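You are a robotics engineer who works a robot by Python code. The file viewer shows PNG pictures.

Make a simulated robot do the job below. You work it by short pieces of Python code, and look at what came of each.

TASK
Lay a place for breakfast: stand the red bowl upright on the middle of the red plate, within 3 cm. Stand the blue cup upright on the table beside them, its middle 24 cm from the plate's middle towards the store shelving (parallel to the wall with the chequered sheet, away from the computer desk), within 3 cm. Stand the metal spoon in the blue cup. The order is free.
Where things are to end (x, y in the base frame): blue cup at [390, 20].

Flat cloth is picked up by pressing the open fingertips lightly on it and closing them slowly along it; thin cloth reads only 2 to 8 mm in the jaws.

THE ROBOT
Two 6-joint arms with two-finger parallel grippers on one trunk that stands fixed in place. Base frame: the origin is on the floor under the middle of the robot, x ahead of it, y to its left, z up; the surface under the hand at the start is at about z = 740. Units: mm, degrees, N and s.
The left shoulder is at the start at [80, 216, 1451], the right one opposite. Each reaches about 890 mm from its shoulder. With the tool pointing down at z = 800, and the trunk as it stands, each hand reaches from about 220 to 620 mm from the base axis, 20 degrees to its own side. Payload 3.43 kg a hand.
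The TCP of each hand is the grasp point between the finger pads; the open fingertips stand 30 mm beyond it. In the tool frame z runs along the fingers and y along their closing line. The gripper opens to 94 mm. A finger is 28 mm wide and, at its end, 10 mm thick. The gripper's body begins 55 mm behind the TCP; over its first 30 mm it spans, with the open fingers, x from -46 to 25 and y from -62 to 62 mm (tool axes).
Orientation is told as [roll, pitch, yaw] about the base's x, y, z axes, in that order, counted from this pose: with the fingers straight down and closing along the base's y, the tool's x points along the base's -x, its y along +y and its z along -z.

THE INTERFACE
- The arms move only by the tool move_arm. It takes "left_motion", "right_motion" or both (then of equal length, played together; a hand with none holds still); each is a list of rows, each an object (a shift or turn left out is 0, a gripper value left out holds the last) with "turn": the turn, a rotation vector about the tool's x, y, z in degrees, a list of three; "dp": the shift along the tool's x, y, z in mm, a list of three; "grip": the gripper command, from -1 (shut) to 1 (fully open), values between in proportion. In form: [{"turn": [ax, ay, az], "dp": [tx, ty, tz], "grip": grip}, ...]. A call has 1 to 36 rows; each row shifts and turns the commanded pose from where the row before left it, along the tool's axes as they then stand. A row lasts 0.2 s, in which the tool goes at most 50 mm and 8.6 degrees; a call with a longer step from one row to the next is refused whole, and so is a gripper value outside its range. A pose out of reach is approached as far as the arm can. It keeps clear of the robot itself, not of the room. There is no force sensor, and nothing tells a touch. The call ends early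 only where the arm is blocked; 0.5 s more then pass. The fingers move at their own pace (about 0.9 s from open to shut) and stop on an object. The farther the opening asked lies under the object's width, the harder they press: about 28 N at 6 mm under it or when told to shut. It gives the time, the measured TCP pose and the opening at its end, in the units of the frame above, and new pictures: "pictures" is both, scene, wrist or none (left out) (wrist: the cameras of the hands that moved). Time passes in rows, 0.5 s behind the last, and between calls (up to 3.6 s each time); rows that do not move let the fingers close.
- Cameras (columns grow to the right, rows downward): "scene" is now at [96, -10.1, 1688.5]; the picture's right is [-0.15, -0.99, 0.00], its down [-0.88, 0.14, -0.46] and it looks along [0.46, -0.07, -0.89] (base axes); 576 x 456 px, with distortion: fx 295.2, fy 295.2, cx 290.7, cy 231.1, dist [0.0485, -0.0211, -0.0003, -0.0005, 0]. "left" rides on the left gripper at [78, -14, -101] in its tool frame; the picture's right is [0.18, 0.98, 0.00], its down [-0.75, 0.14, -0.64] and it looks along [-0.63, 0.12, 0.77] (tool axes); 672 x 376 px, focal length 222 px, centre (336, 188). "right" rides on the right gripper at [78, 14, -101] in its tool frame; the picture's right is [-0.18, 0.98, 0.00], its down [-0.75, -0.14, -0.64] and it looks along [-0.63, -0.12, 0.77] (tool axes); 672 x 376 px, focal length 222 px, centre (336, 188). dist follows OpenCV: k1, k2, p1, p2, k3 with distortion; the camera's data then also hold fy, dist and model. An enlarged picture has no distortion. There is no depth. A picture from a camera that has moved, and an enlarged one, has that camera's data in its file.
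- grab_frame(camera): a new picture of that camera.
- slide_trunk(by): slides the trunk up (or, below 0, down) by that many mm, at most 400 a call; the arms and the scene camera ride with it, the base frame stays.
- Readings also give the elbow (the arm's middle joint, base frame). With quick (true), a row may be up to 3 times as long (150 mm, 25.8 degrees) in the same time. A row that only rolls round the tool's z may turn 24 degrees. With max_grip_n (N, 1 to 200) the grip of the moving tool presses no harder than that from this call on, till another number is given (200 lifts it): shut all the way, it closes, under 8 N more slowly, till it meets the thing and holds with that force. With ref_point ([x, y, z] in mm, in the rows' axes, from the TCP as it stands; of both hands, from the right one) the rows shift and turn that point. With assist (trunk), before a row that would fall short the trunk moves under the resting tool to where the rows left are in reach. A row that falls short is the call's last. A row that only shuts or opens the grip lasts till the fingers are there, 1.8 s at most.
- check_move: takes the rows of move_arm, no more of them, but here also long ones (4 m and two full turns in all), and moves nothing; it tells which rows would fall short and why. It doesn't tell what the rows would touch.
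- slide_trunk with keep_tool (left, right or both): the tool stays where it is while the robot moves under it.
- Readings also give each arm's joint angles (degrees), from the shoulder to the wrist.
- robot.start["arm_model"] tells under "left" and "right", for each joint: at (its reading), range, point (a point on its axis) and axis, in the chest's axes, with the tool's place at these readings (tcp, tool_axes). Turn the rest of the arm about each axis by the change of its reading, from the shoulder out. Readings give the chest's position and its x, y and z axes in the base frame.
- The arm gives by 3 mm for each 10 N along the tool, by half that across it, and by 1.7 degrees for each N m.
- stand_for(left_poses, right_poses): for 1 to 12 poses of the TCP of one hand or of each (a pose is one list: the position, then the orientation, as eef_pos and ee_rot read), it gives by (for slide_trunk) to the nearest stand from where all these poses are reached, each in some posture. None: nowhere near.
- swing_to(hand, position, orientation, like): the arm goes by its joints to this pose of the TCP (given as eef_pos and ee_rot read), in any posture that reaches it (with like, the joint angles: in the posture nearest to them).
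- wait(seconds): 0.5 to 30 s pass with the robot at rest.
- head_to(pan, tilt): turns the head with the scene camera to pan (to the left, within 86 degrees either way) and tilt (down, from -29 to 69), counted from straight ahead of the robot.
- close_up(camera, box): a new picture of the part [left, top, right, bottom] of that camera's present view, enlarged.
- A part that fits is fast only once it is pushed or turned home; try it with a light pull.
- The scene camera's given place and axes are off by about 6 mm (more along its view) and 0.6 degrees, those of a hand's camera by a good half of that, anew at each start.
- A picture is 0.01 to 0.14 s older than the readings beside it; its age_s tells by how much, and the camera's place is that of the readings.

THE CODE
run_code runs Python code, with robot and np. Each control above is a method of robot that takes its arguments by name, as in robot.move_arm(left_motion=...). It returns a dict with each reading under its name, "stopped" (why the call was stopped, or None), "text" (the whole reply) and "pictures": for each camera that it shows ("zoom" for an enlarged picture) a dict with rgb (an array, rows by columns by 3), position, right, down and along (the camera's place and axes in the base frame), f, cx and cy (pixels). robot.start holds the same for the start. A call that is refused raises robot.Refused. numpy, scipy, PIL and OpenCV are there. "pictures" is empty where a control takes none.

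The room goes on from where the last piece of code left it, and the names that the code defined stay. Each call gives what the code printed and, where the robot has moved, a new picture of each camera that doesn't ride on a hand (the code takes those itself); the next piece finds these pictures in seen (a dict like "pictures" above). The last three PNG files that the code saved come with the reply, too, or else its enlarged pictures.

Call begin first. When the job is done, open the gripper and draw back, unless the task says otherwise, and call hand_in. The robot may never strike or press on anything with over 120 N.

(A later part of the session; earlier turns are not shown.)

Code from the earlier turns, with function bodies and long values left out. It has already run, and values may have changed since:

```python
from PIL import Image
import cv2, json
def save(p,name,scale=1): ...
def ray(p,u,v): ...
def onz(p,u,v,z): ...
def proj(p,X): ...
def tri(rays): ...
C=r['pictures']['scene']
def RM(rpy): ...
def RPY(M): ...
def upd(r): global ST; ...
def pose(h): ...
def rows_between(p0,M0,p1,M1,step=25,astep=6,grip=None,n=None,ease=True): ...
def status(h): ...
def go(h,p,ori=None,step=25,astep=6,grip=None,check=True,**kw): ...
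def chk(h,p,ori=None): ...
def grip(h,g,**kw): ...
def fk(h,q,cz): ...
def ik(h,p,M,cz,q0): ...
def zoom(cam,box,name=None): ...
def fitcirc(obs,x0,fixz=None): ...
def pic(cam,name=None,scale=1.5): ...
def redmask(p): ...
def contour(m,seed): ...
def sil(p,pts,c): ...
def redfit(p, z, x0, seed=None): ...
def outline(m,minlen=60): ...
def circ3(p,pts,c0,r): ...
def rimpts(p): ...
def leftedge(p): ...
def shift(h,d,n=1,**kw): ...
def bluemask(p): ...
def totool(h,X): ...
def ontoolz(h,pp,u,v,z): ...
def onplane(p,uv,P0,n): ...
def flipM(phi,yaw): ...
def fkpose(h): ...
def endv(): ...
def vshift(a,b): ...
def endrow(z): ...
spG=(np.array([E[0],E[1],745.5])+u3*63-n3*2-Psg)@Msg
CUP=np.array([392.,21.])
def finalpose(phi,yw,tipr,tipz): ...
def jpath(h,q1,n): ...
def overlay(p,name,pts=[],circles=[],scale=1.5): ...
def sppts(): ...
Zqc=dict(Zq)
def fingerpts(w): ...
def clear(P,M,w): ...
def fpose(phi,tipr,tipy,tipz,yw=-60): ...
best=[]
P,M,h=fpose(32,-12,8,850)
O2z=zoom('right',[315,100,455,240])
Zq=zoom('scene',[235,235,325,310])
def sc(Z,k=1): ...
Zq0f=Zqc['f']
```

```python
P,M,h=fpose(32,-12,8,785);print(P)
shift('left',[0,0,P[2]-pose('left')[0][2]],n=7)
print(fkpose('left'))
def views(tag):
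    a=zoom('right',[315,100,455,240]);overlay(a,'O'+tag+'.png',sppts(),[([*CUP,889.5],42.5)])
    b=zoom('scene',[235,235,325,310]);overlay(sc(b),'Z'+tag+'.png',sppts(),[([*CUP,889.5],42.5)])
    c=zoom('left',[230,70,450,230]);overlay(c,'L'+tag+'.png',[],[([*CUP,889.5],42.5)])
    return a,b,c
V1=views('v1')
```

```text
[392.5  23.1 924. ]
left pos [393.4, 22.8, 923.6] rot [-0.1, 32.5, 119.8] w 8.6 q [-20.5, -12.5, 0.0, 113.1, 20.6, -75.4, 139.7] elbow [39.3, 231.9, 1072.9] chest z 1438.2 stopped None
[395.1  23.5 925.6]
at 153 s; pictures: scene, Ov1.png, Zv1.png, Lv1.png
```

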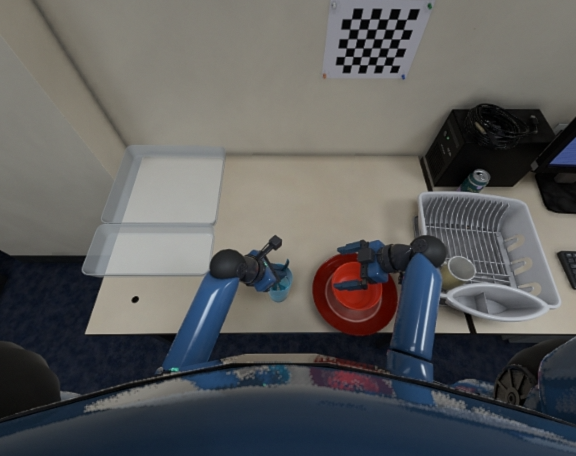

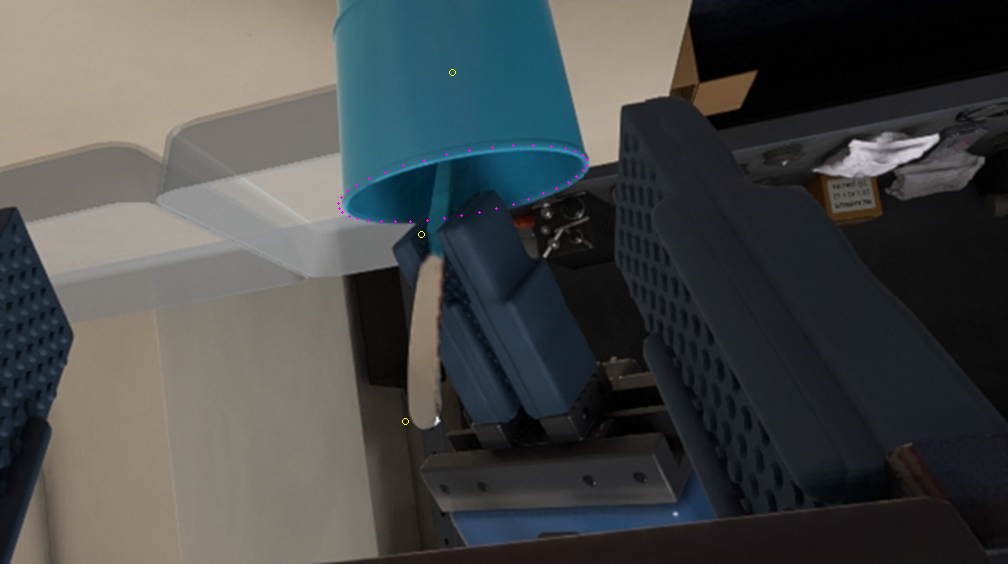

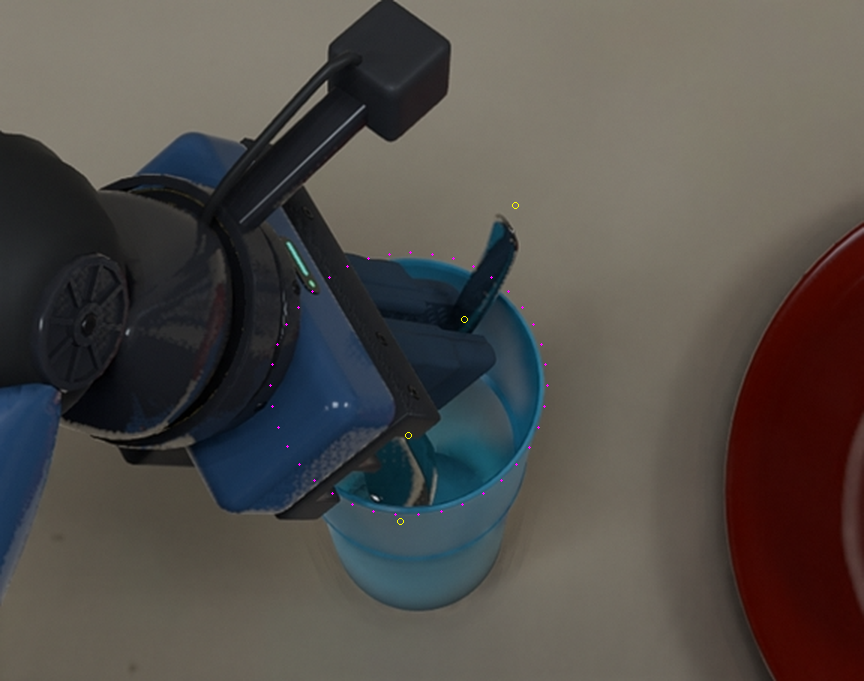

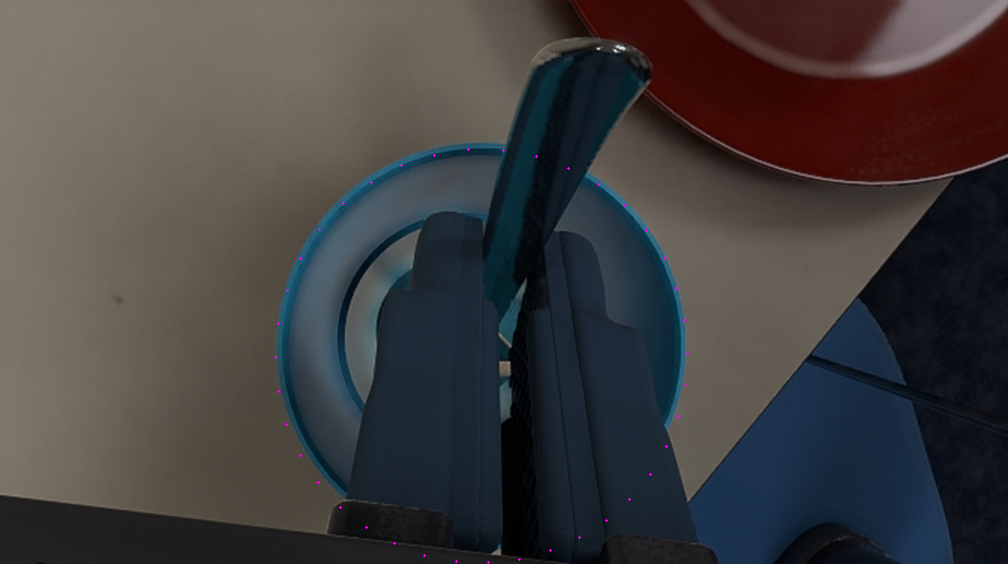

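```python
def hend():
    return robot.close_up(camera='left',box=[335,65,405,115])['pictures']['zoom']['rgb'][:,170:500]
def cupc():
    z=robot.close_up(camera='right',box=[325,20,425,165])['pictures']['zoom'];m=bluemask(z);rows_=[]
    for v in (80,150,230,280):
        xs=np.nonzero(m[v])[0];rows_.append((int(xs.min()),int(xs.max())) if len(xs) else None)
    return rows_
hs=[hend()];print(cupc())
shift('left',[0,0,-22],n=4);hs.append(hend());print(cupc())
shift('left',[0,0,-10],n=3);hs.append(hend());print(cupc(),sppts()[-1])
shift('left',[0,0,-3],n=2);hs.append(hend());print(cupc(),sppts()[-1])
a=zoom('right',[315,100,455,240],'Ov2.png')
c=zoom('left',[230,70,450,230],'Lv2.png')
Image.fromarray(np.hstack(hs)).save('hs.png')
```

```text
[(355, 355), (251, 371), (254, 324), (257, 405)]
left pos [393.0, 24.4, 900.8] rot [0.0, 32.4, 119.9] w 8.6 q [-20.5, -12.7, 0.0, 109.1, 21.0, -71.7, 138.1] elbow [39.6, 233.6, 1076.3] chest z 1438.2 stopped None
[(297, 354), (251, 371), (254, 395), (257, 407)]
left pos [393.2, 23.8, 890.1] rot [0.0, 32.4, 120.0] w 8.6 q [-20.4, -12.6, 0.0, 107.3, 21.3, -70.1, 137.5] elbow [40.7, 229.6, 1075.8] chest z 1438.2 stopped None
[(351, 354), (251, 371), (254, 395), (257, 407)] [380.2  27.3 751.1]
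left pos [394.4, 24.2, 887.5] rot [0.0, 32.4, 119.9] w 8.6 q [-20.5, -12.6, 0.0, 106.9, 21.3, -69.6, 137.3] elbow [40.7, 229.6, 1075.8] chest z 1438.2 stopped None
[(352, 355), (251, 371), (254, 393), (257, 407)] [381.4  27.7 748.5]
at 156 s; pictures: scene, Ov2.png, Lv2.png, hs.png
```

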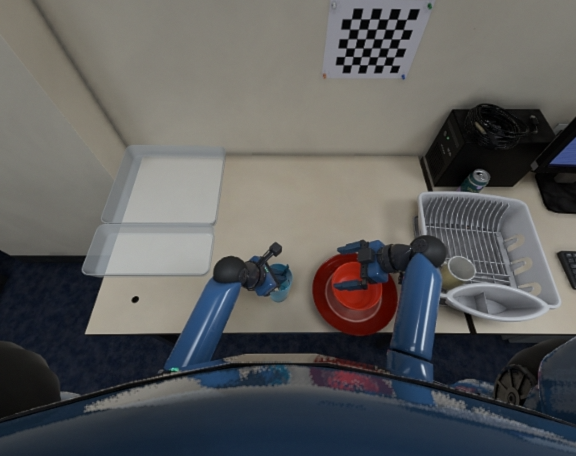

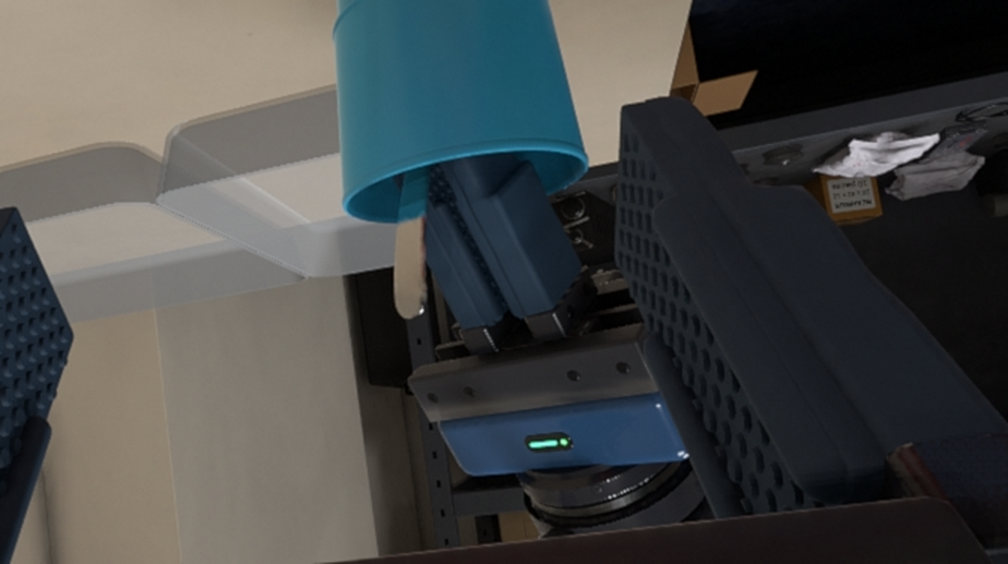

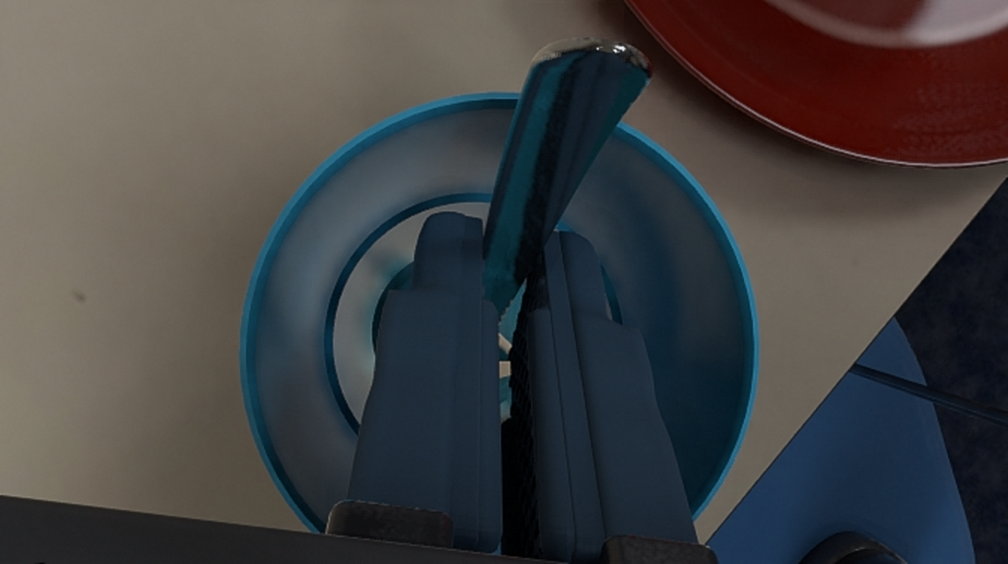

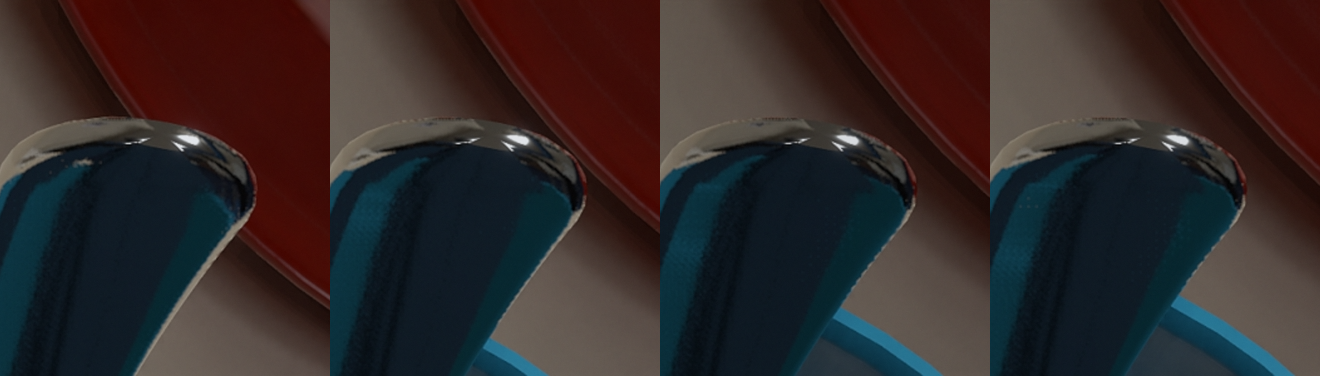

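```python
def hd(a,b):
    ta=cv2.cvtColor(a[105:230,100:262],cv2.COLOR_RGB2GRAY);r_=cv2.matchTemplate(cv2.cvtColor(b,cv2.COLOR_RGB2GRAY),ta,cv2.TM_CCOEFF_NORMED)
    _,mx,_,loc=cv2.minMaxLoc(r_);return loc[0]-100,loc[1]-105,round(mx,2)
h0=hs[-1];hs=[h0]
for i in range(4):
    shift('left',[0,0,-1.5]);hs.append(hend());d_=hd(h0,hs[-1]);cc=cupc();print(d_,cc,sppts()[-1],fkpose('left'))
    if abs(d_[0])+abs(d_[1])>=2 or abs(cc[1][0]-251)>1: break
Image.fromarray(np.hstack(hs)).save('hs.png')
```

```text
left pos [394.1, 24.0, 886.9] rot [0.0, 32.4, 119.9] w 8.6 q [-20.5, -12.6, 0.0, 106.6, 21.3, -69.4, 137.2] elbow [40.7, 229.6, 1075.8] chest z 1438.2 stopped None
(0, 0, 0.99) [None, (251, 371), (254, 392), (257, 407)] [381.1  27.5 747.9] [394.4  23.9 888.6]
left pos [394.8, 24.5, 885.8] rot [0.0, 32.4, 119.9] w 8.6 q [-20.4, -12.5, 0.0, 106.3, 21.4, -69.1, 137.1] elbow [40.4, 231.0, 1076.4] chest z 1438.2 stopped None
(0, 0, 0.99) [(354, 354), (251, 371), (254, 395), (257, 405)] [381.8  28.  746.8] [395.6  23.9 887.7]
left pos [395.1, 24.3, 883.5] rot [0.0, 32.4, 119.9] w 8.6 q [-20.4, -12.5, 0.0, 106.0, 21.4, -68.9, 137.0] elbow [40.2, 230.8, 1074.8] chest z 1438.2 stopped None
(0, 0, 0.98) [(352, 354), (251, 371), (254, 393), (257, 405)] [382.1  27.8 744.5] [395.3  24.1 885.8]
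left pos [394.0, 23.2, 883.8] rot [-0.1, 32.4, 119.9] w 8.6 q [-20.5, -12.5, 0.0, 105.9, 21.4, -68.6, 136.9] elbow [40.9, 227.6, 1074.6] chest z 1438.2 stopped None
(0, -1, 0.97) [(354, 355), (251, 371), (254, 392), (257, 405)] [381.2  26.8 744.8] [395.6  23.5 885.5]
at 158 s; pictures: scene, hs.png
```

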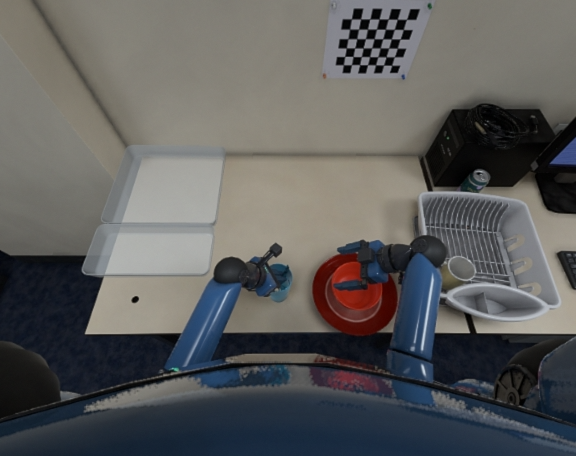

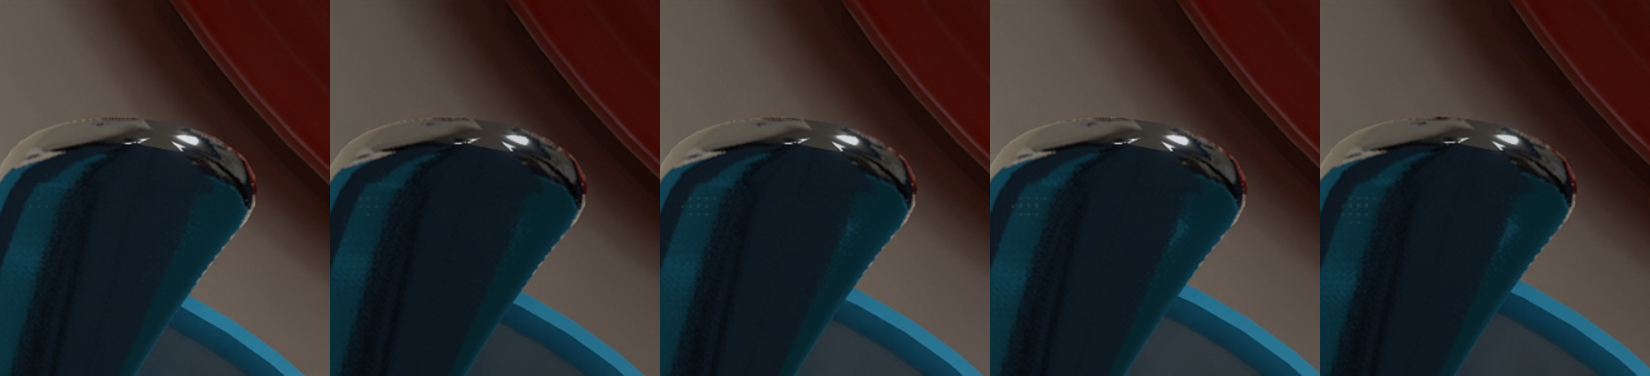

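```python
rows=[{'grip':g} for g in (-0.9,-0.82,-0.74,-0.66)]+[{'grip':-0.66}]*5
upd(robot.move_arm(left_motion=rows));status('left');print(cupc())
a=zoom('right',[315,100,455,240],'Ov3.png')
c=zoom('left',[230,50,450,230],'Lv3.png')
```

```text
left pos [393.3, 23.6, 882.0] rot [0.2, 32.2, 120.1] w 15.9 q [-20.5, -12.3, 0.0, 105.6, 21.4, -68.8, 137.1] elbow [42.6, 230.7, 1074.6] chest z 1438.2 stopped None
[None, (252, 372), (255, 296), (258, 370)]
at 160 s; pictures: scene, Ov3.png, Lv3.png
```

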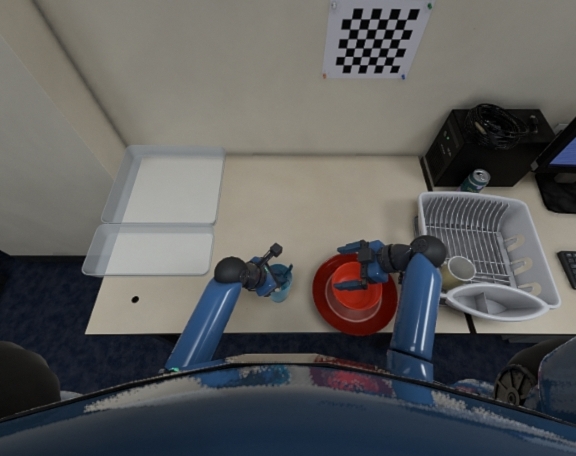

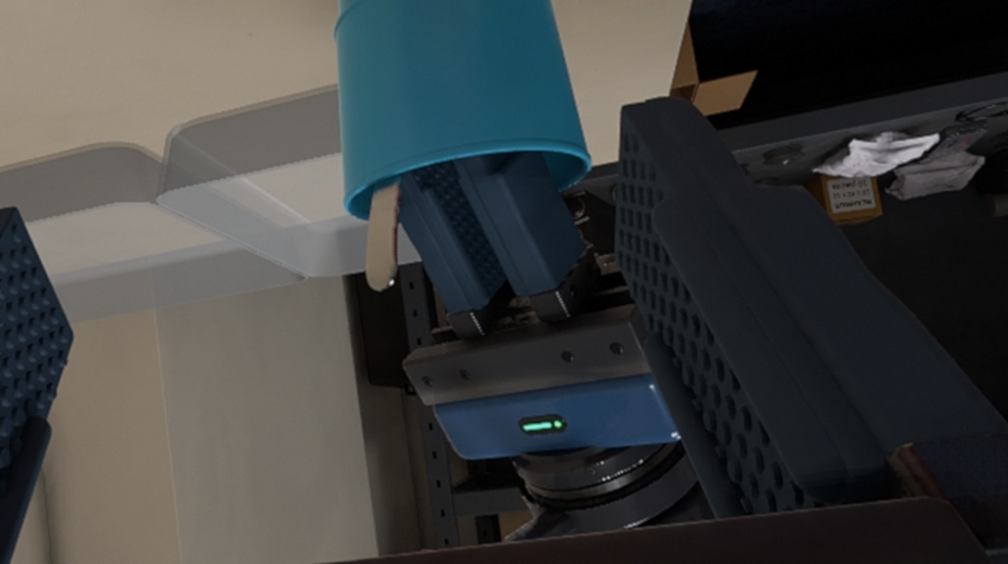

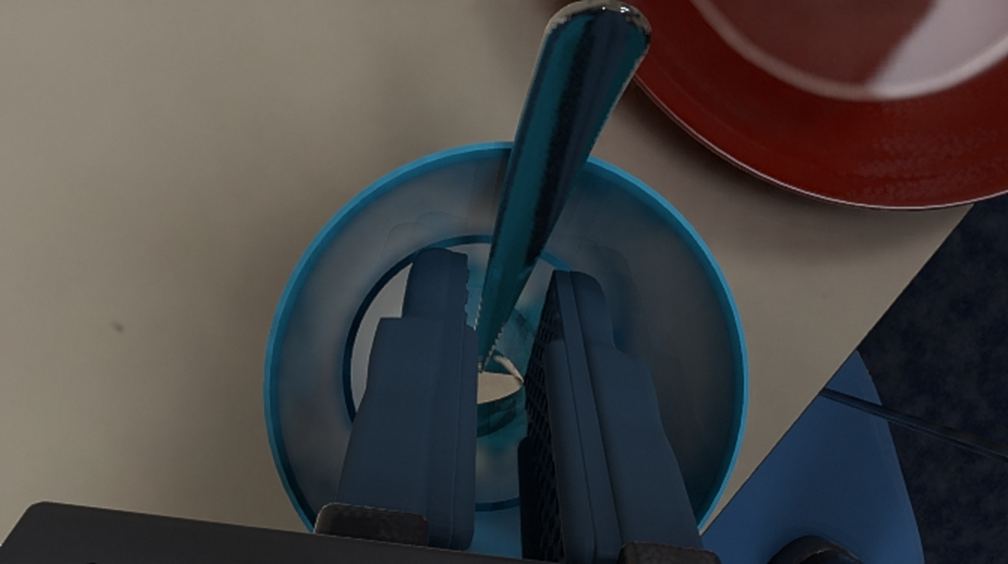

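```python
d_=np.array([0,0,np.cos(np.radians(20))])-h*np.sin(np.radians(20))
shift('left',d_*50,n=10);print(cupc())
shift('left',d_*60,n=5)
a=zoom('right',[315,20,475,240],'Ov4.png')
go('left',[370,130,1020],None,step=20)
F1=pic('left','F1.png')
```

```text
left pos [384.7, 38.5, 930.1] rot [0.2, 32.1, 120.2] w 15.9 q [-18.1, -14.5, 0.0, 115.9, 21.5, -77.3, 137.9] elbow [27.8, 235.4, 1076.4] chest z 1438.2 stopped None
[(283, 356), (252, 372), (255, 396), (258, 408)]
left pos [375.7, 55.8, 985.9] rot [0.2, 32.2, 120.1] w 15.9 q [-15.0, -15.3, 0.0, 126.8, 22.3, -87.9, 138.9] elbow [20.9, 233.9, 1076.4] chest z 1438.2 stopped None
left pos [369.9, 131.3, 1021.3] rot [0.2, 32.2, 120.0] w 15.9 q [2.6, -15.7, 0.0, 133.6, 28.8, -100.5, 127.2] elbow [18.5, 214.3, 1078.0] chest z 1438.2 stopped None
at 166 s; pictures: scene, Ov4.png, F1.png
```

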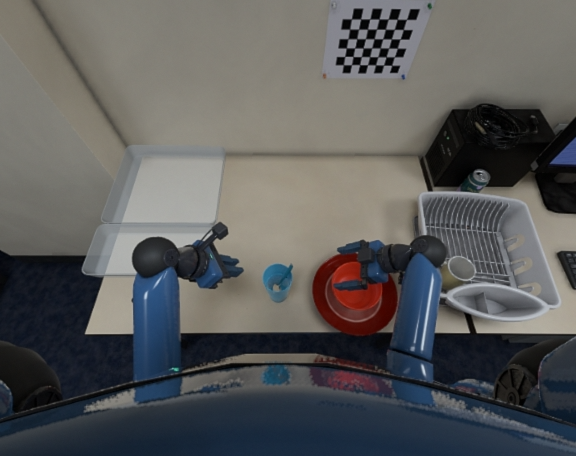

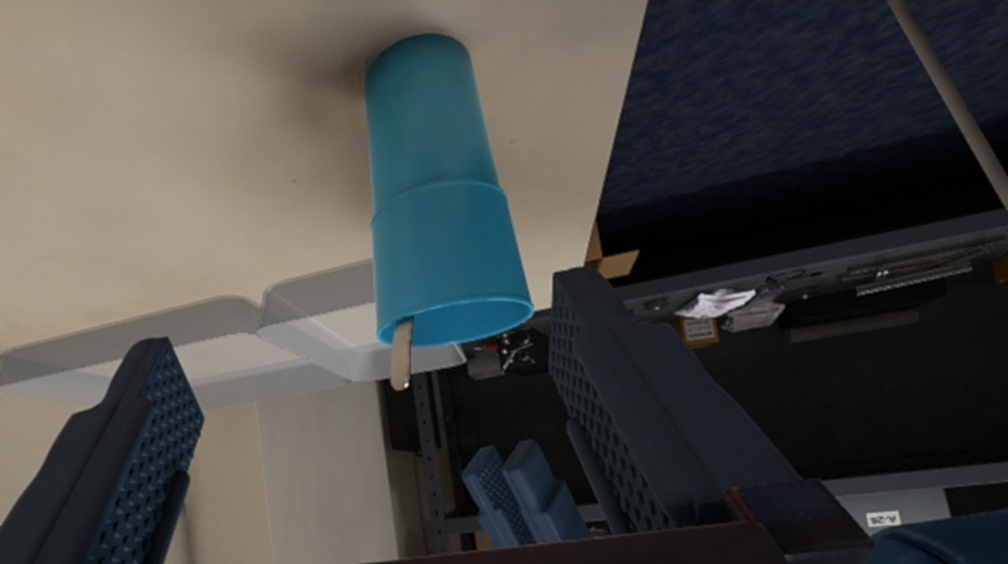

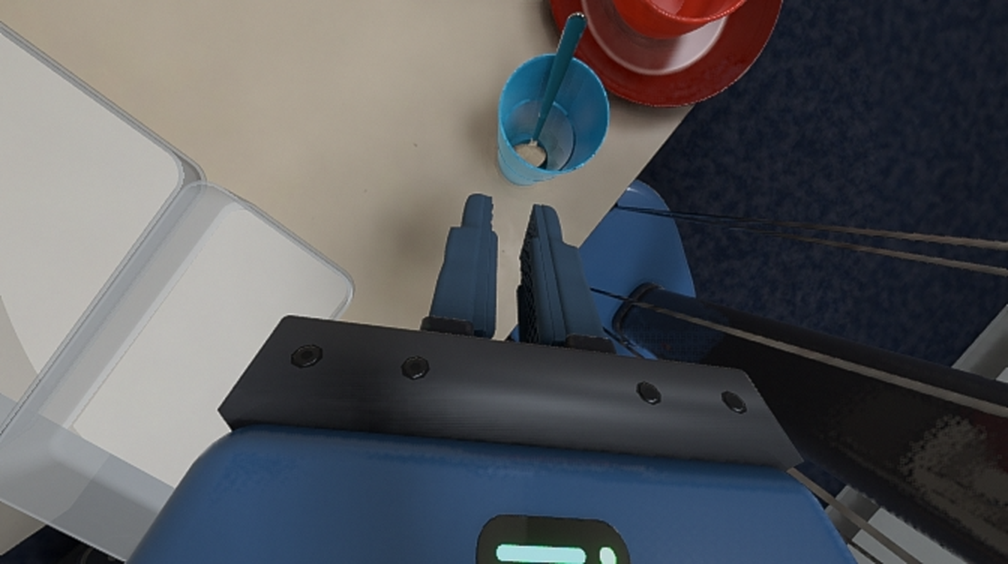

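```python
cf=np.array([(498,110),(505,82),(525,62),(548,54),(590,68),(605,92),(609,120),(598,152)])/1.5
print('cup (left camera)',fitcirc([(F1,cf)],[392,21,889,42],888))
chk('left',[450,300,1040],flipM(32,-60))
go('left',[450,300,1040],flipM(32,-60),step=25,grip=1)
go('right',[440,-230,1040],None,step=20)
r_=chk('right',[520,-400,1100],[0,-45,20])
if 'every row' in r_['text']: go('right',[520,-400,1100],[0,-45,20],step=25)
upd(robot.wait(seconds=5))
ZF=zoom('scene',[245,225,415,350],'ZF.png')
FS=pic('scene')
Image.fromarray(np.vstack([C['rgb'][100:350],FS['rgb'][100:350]])).resize((1152,1000),Image.LANCZOS).save('cmp.png')
```

```text
cup (left camera) (array([393.1,  20. , 886.8,  42.9]), np.float64(0.27988620641674683))
every row is in reach
left pos [450.2, 299.0, 1038.7] rot [-0.3, 31.8, 119.7] w 94.2 q [29.4, 5.3, 0.0, 116.0, 35.8, -115.6, 108.0] elbow [141.8, 249.7, 1078.1] chest z 1438.2 stopped None
right pos [430.9, -216.6, 1021.4] rot [-0.1, -45.0, 80.0] w 94.1 q [23.9, 1.9, 0.0, 111.2, 49.7, -115.6, -82.3] elbow [124.6, -234.7, 1075.8] chest z 1438.1 stopped None
every row is in reach
right pos [520.7, -402.7, 1100.9] rot [0.3, -45.5, 19.7] w 94.1 q [38.1, 11.0, 0.0, 114.8, 37.7, -96.0, -43.7] elbow [164.4, -283.3, 1089.6] chest z 1438.2 stopped None
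at 178 s; pictures: scene, ZF.png, cmp.png
```

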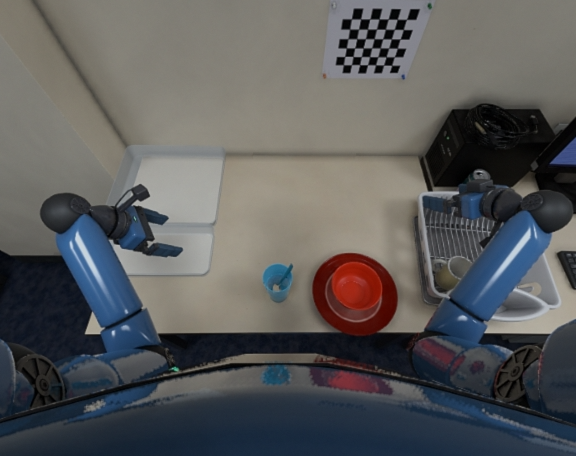

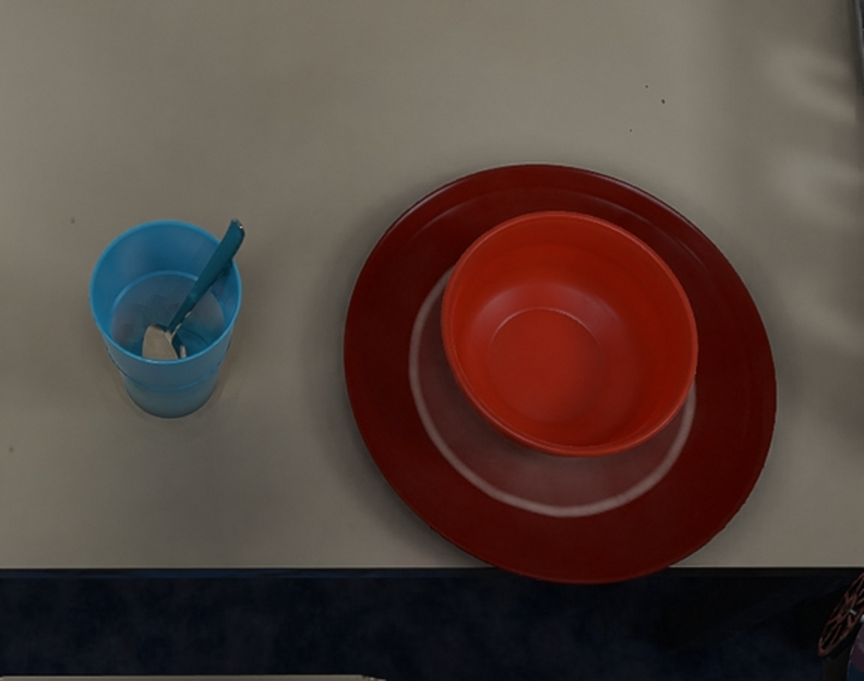

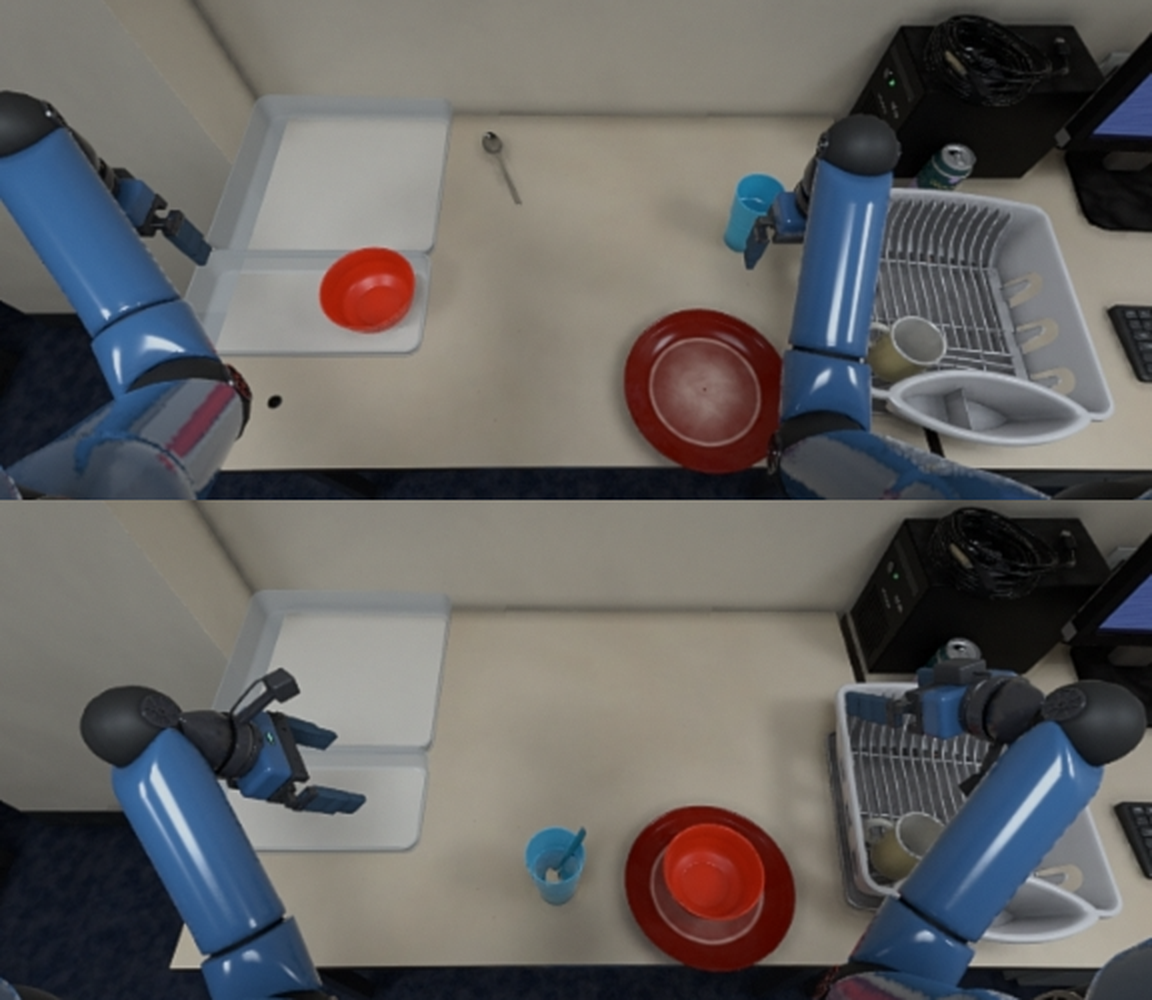

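```python
pf=np.array([(344,345),(355,280),(400,215),(470,175),(540,164),(620,180),(700,230),(755,300),(776,390),(765,460),(720,535),(660,572),(590,583),(510,568),(430,520),(370,440)])/1.5
bf=np.array([(441,315),(455,265),(495,227),(555,211),(620,225),(670,268),(697,335),(690,390),(655,432),(585,456),(520,440),(465,390)])/1.5
cf2=np.array([(90,292),(100,255),(130,229),(165,221),(205,231),(235,265),(242,295),(230,330),(200,357),(165,364),(125,352),(100,325)])/1.5
a=fitcirc([(ZF,pf)],[400,-200,768,135],767.7)[0];b=fitcirc([(ZF,bf)],[400,-200,816,76],816.5)[0];c=fitcirc([(ZF,cf2)],[400,30,889,42],889)[0]
print(a,b,c);print('bowl - plate',(b-a)[:2],'cup - plate',(c-a)[:2])
```

```text
[ 404.8 -203.   769.3  133.9] [ 407.1 -200.1  816.4   76. ] [402.7  37.4 889.1  41.9]
bowl - plate [2.3 2.9] cup - plate [ -2.1 240.4]
at 178 s; pictures: none, as the robot has not moved
```

Request:
hand_in()

```text
Handed in.
```

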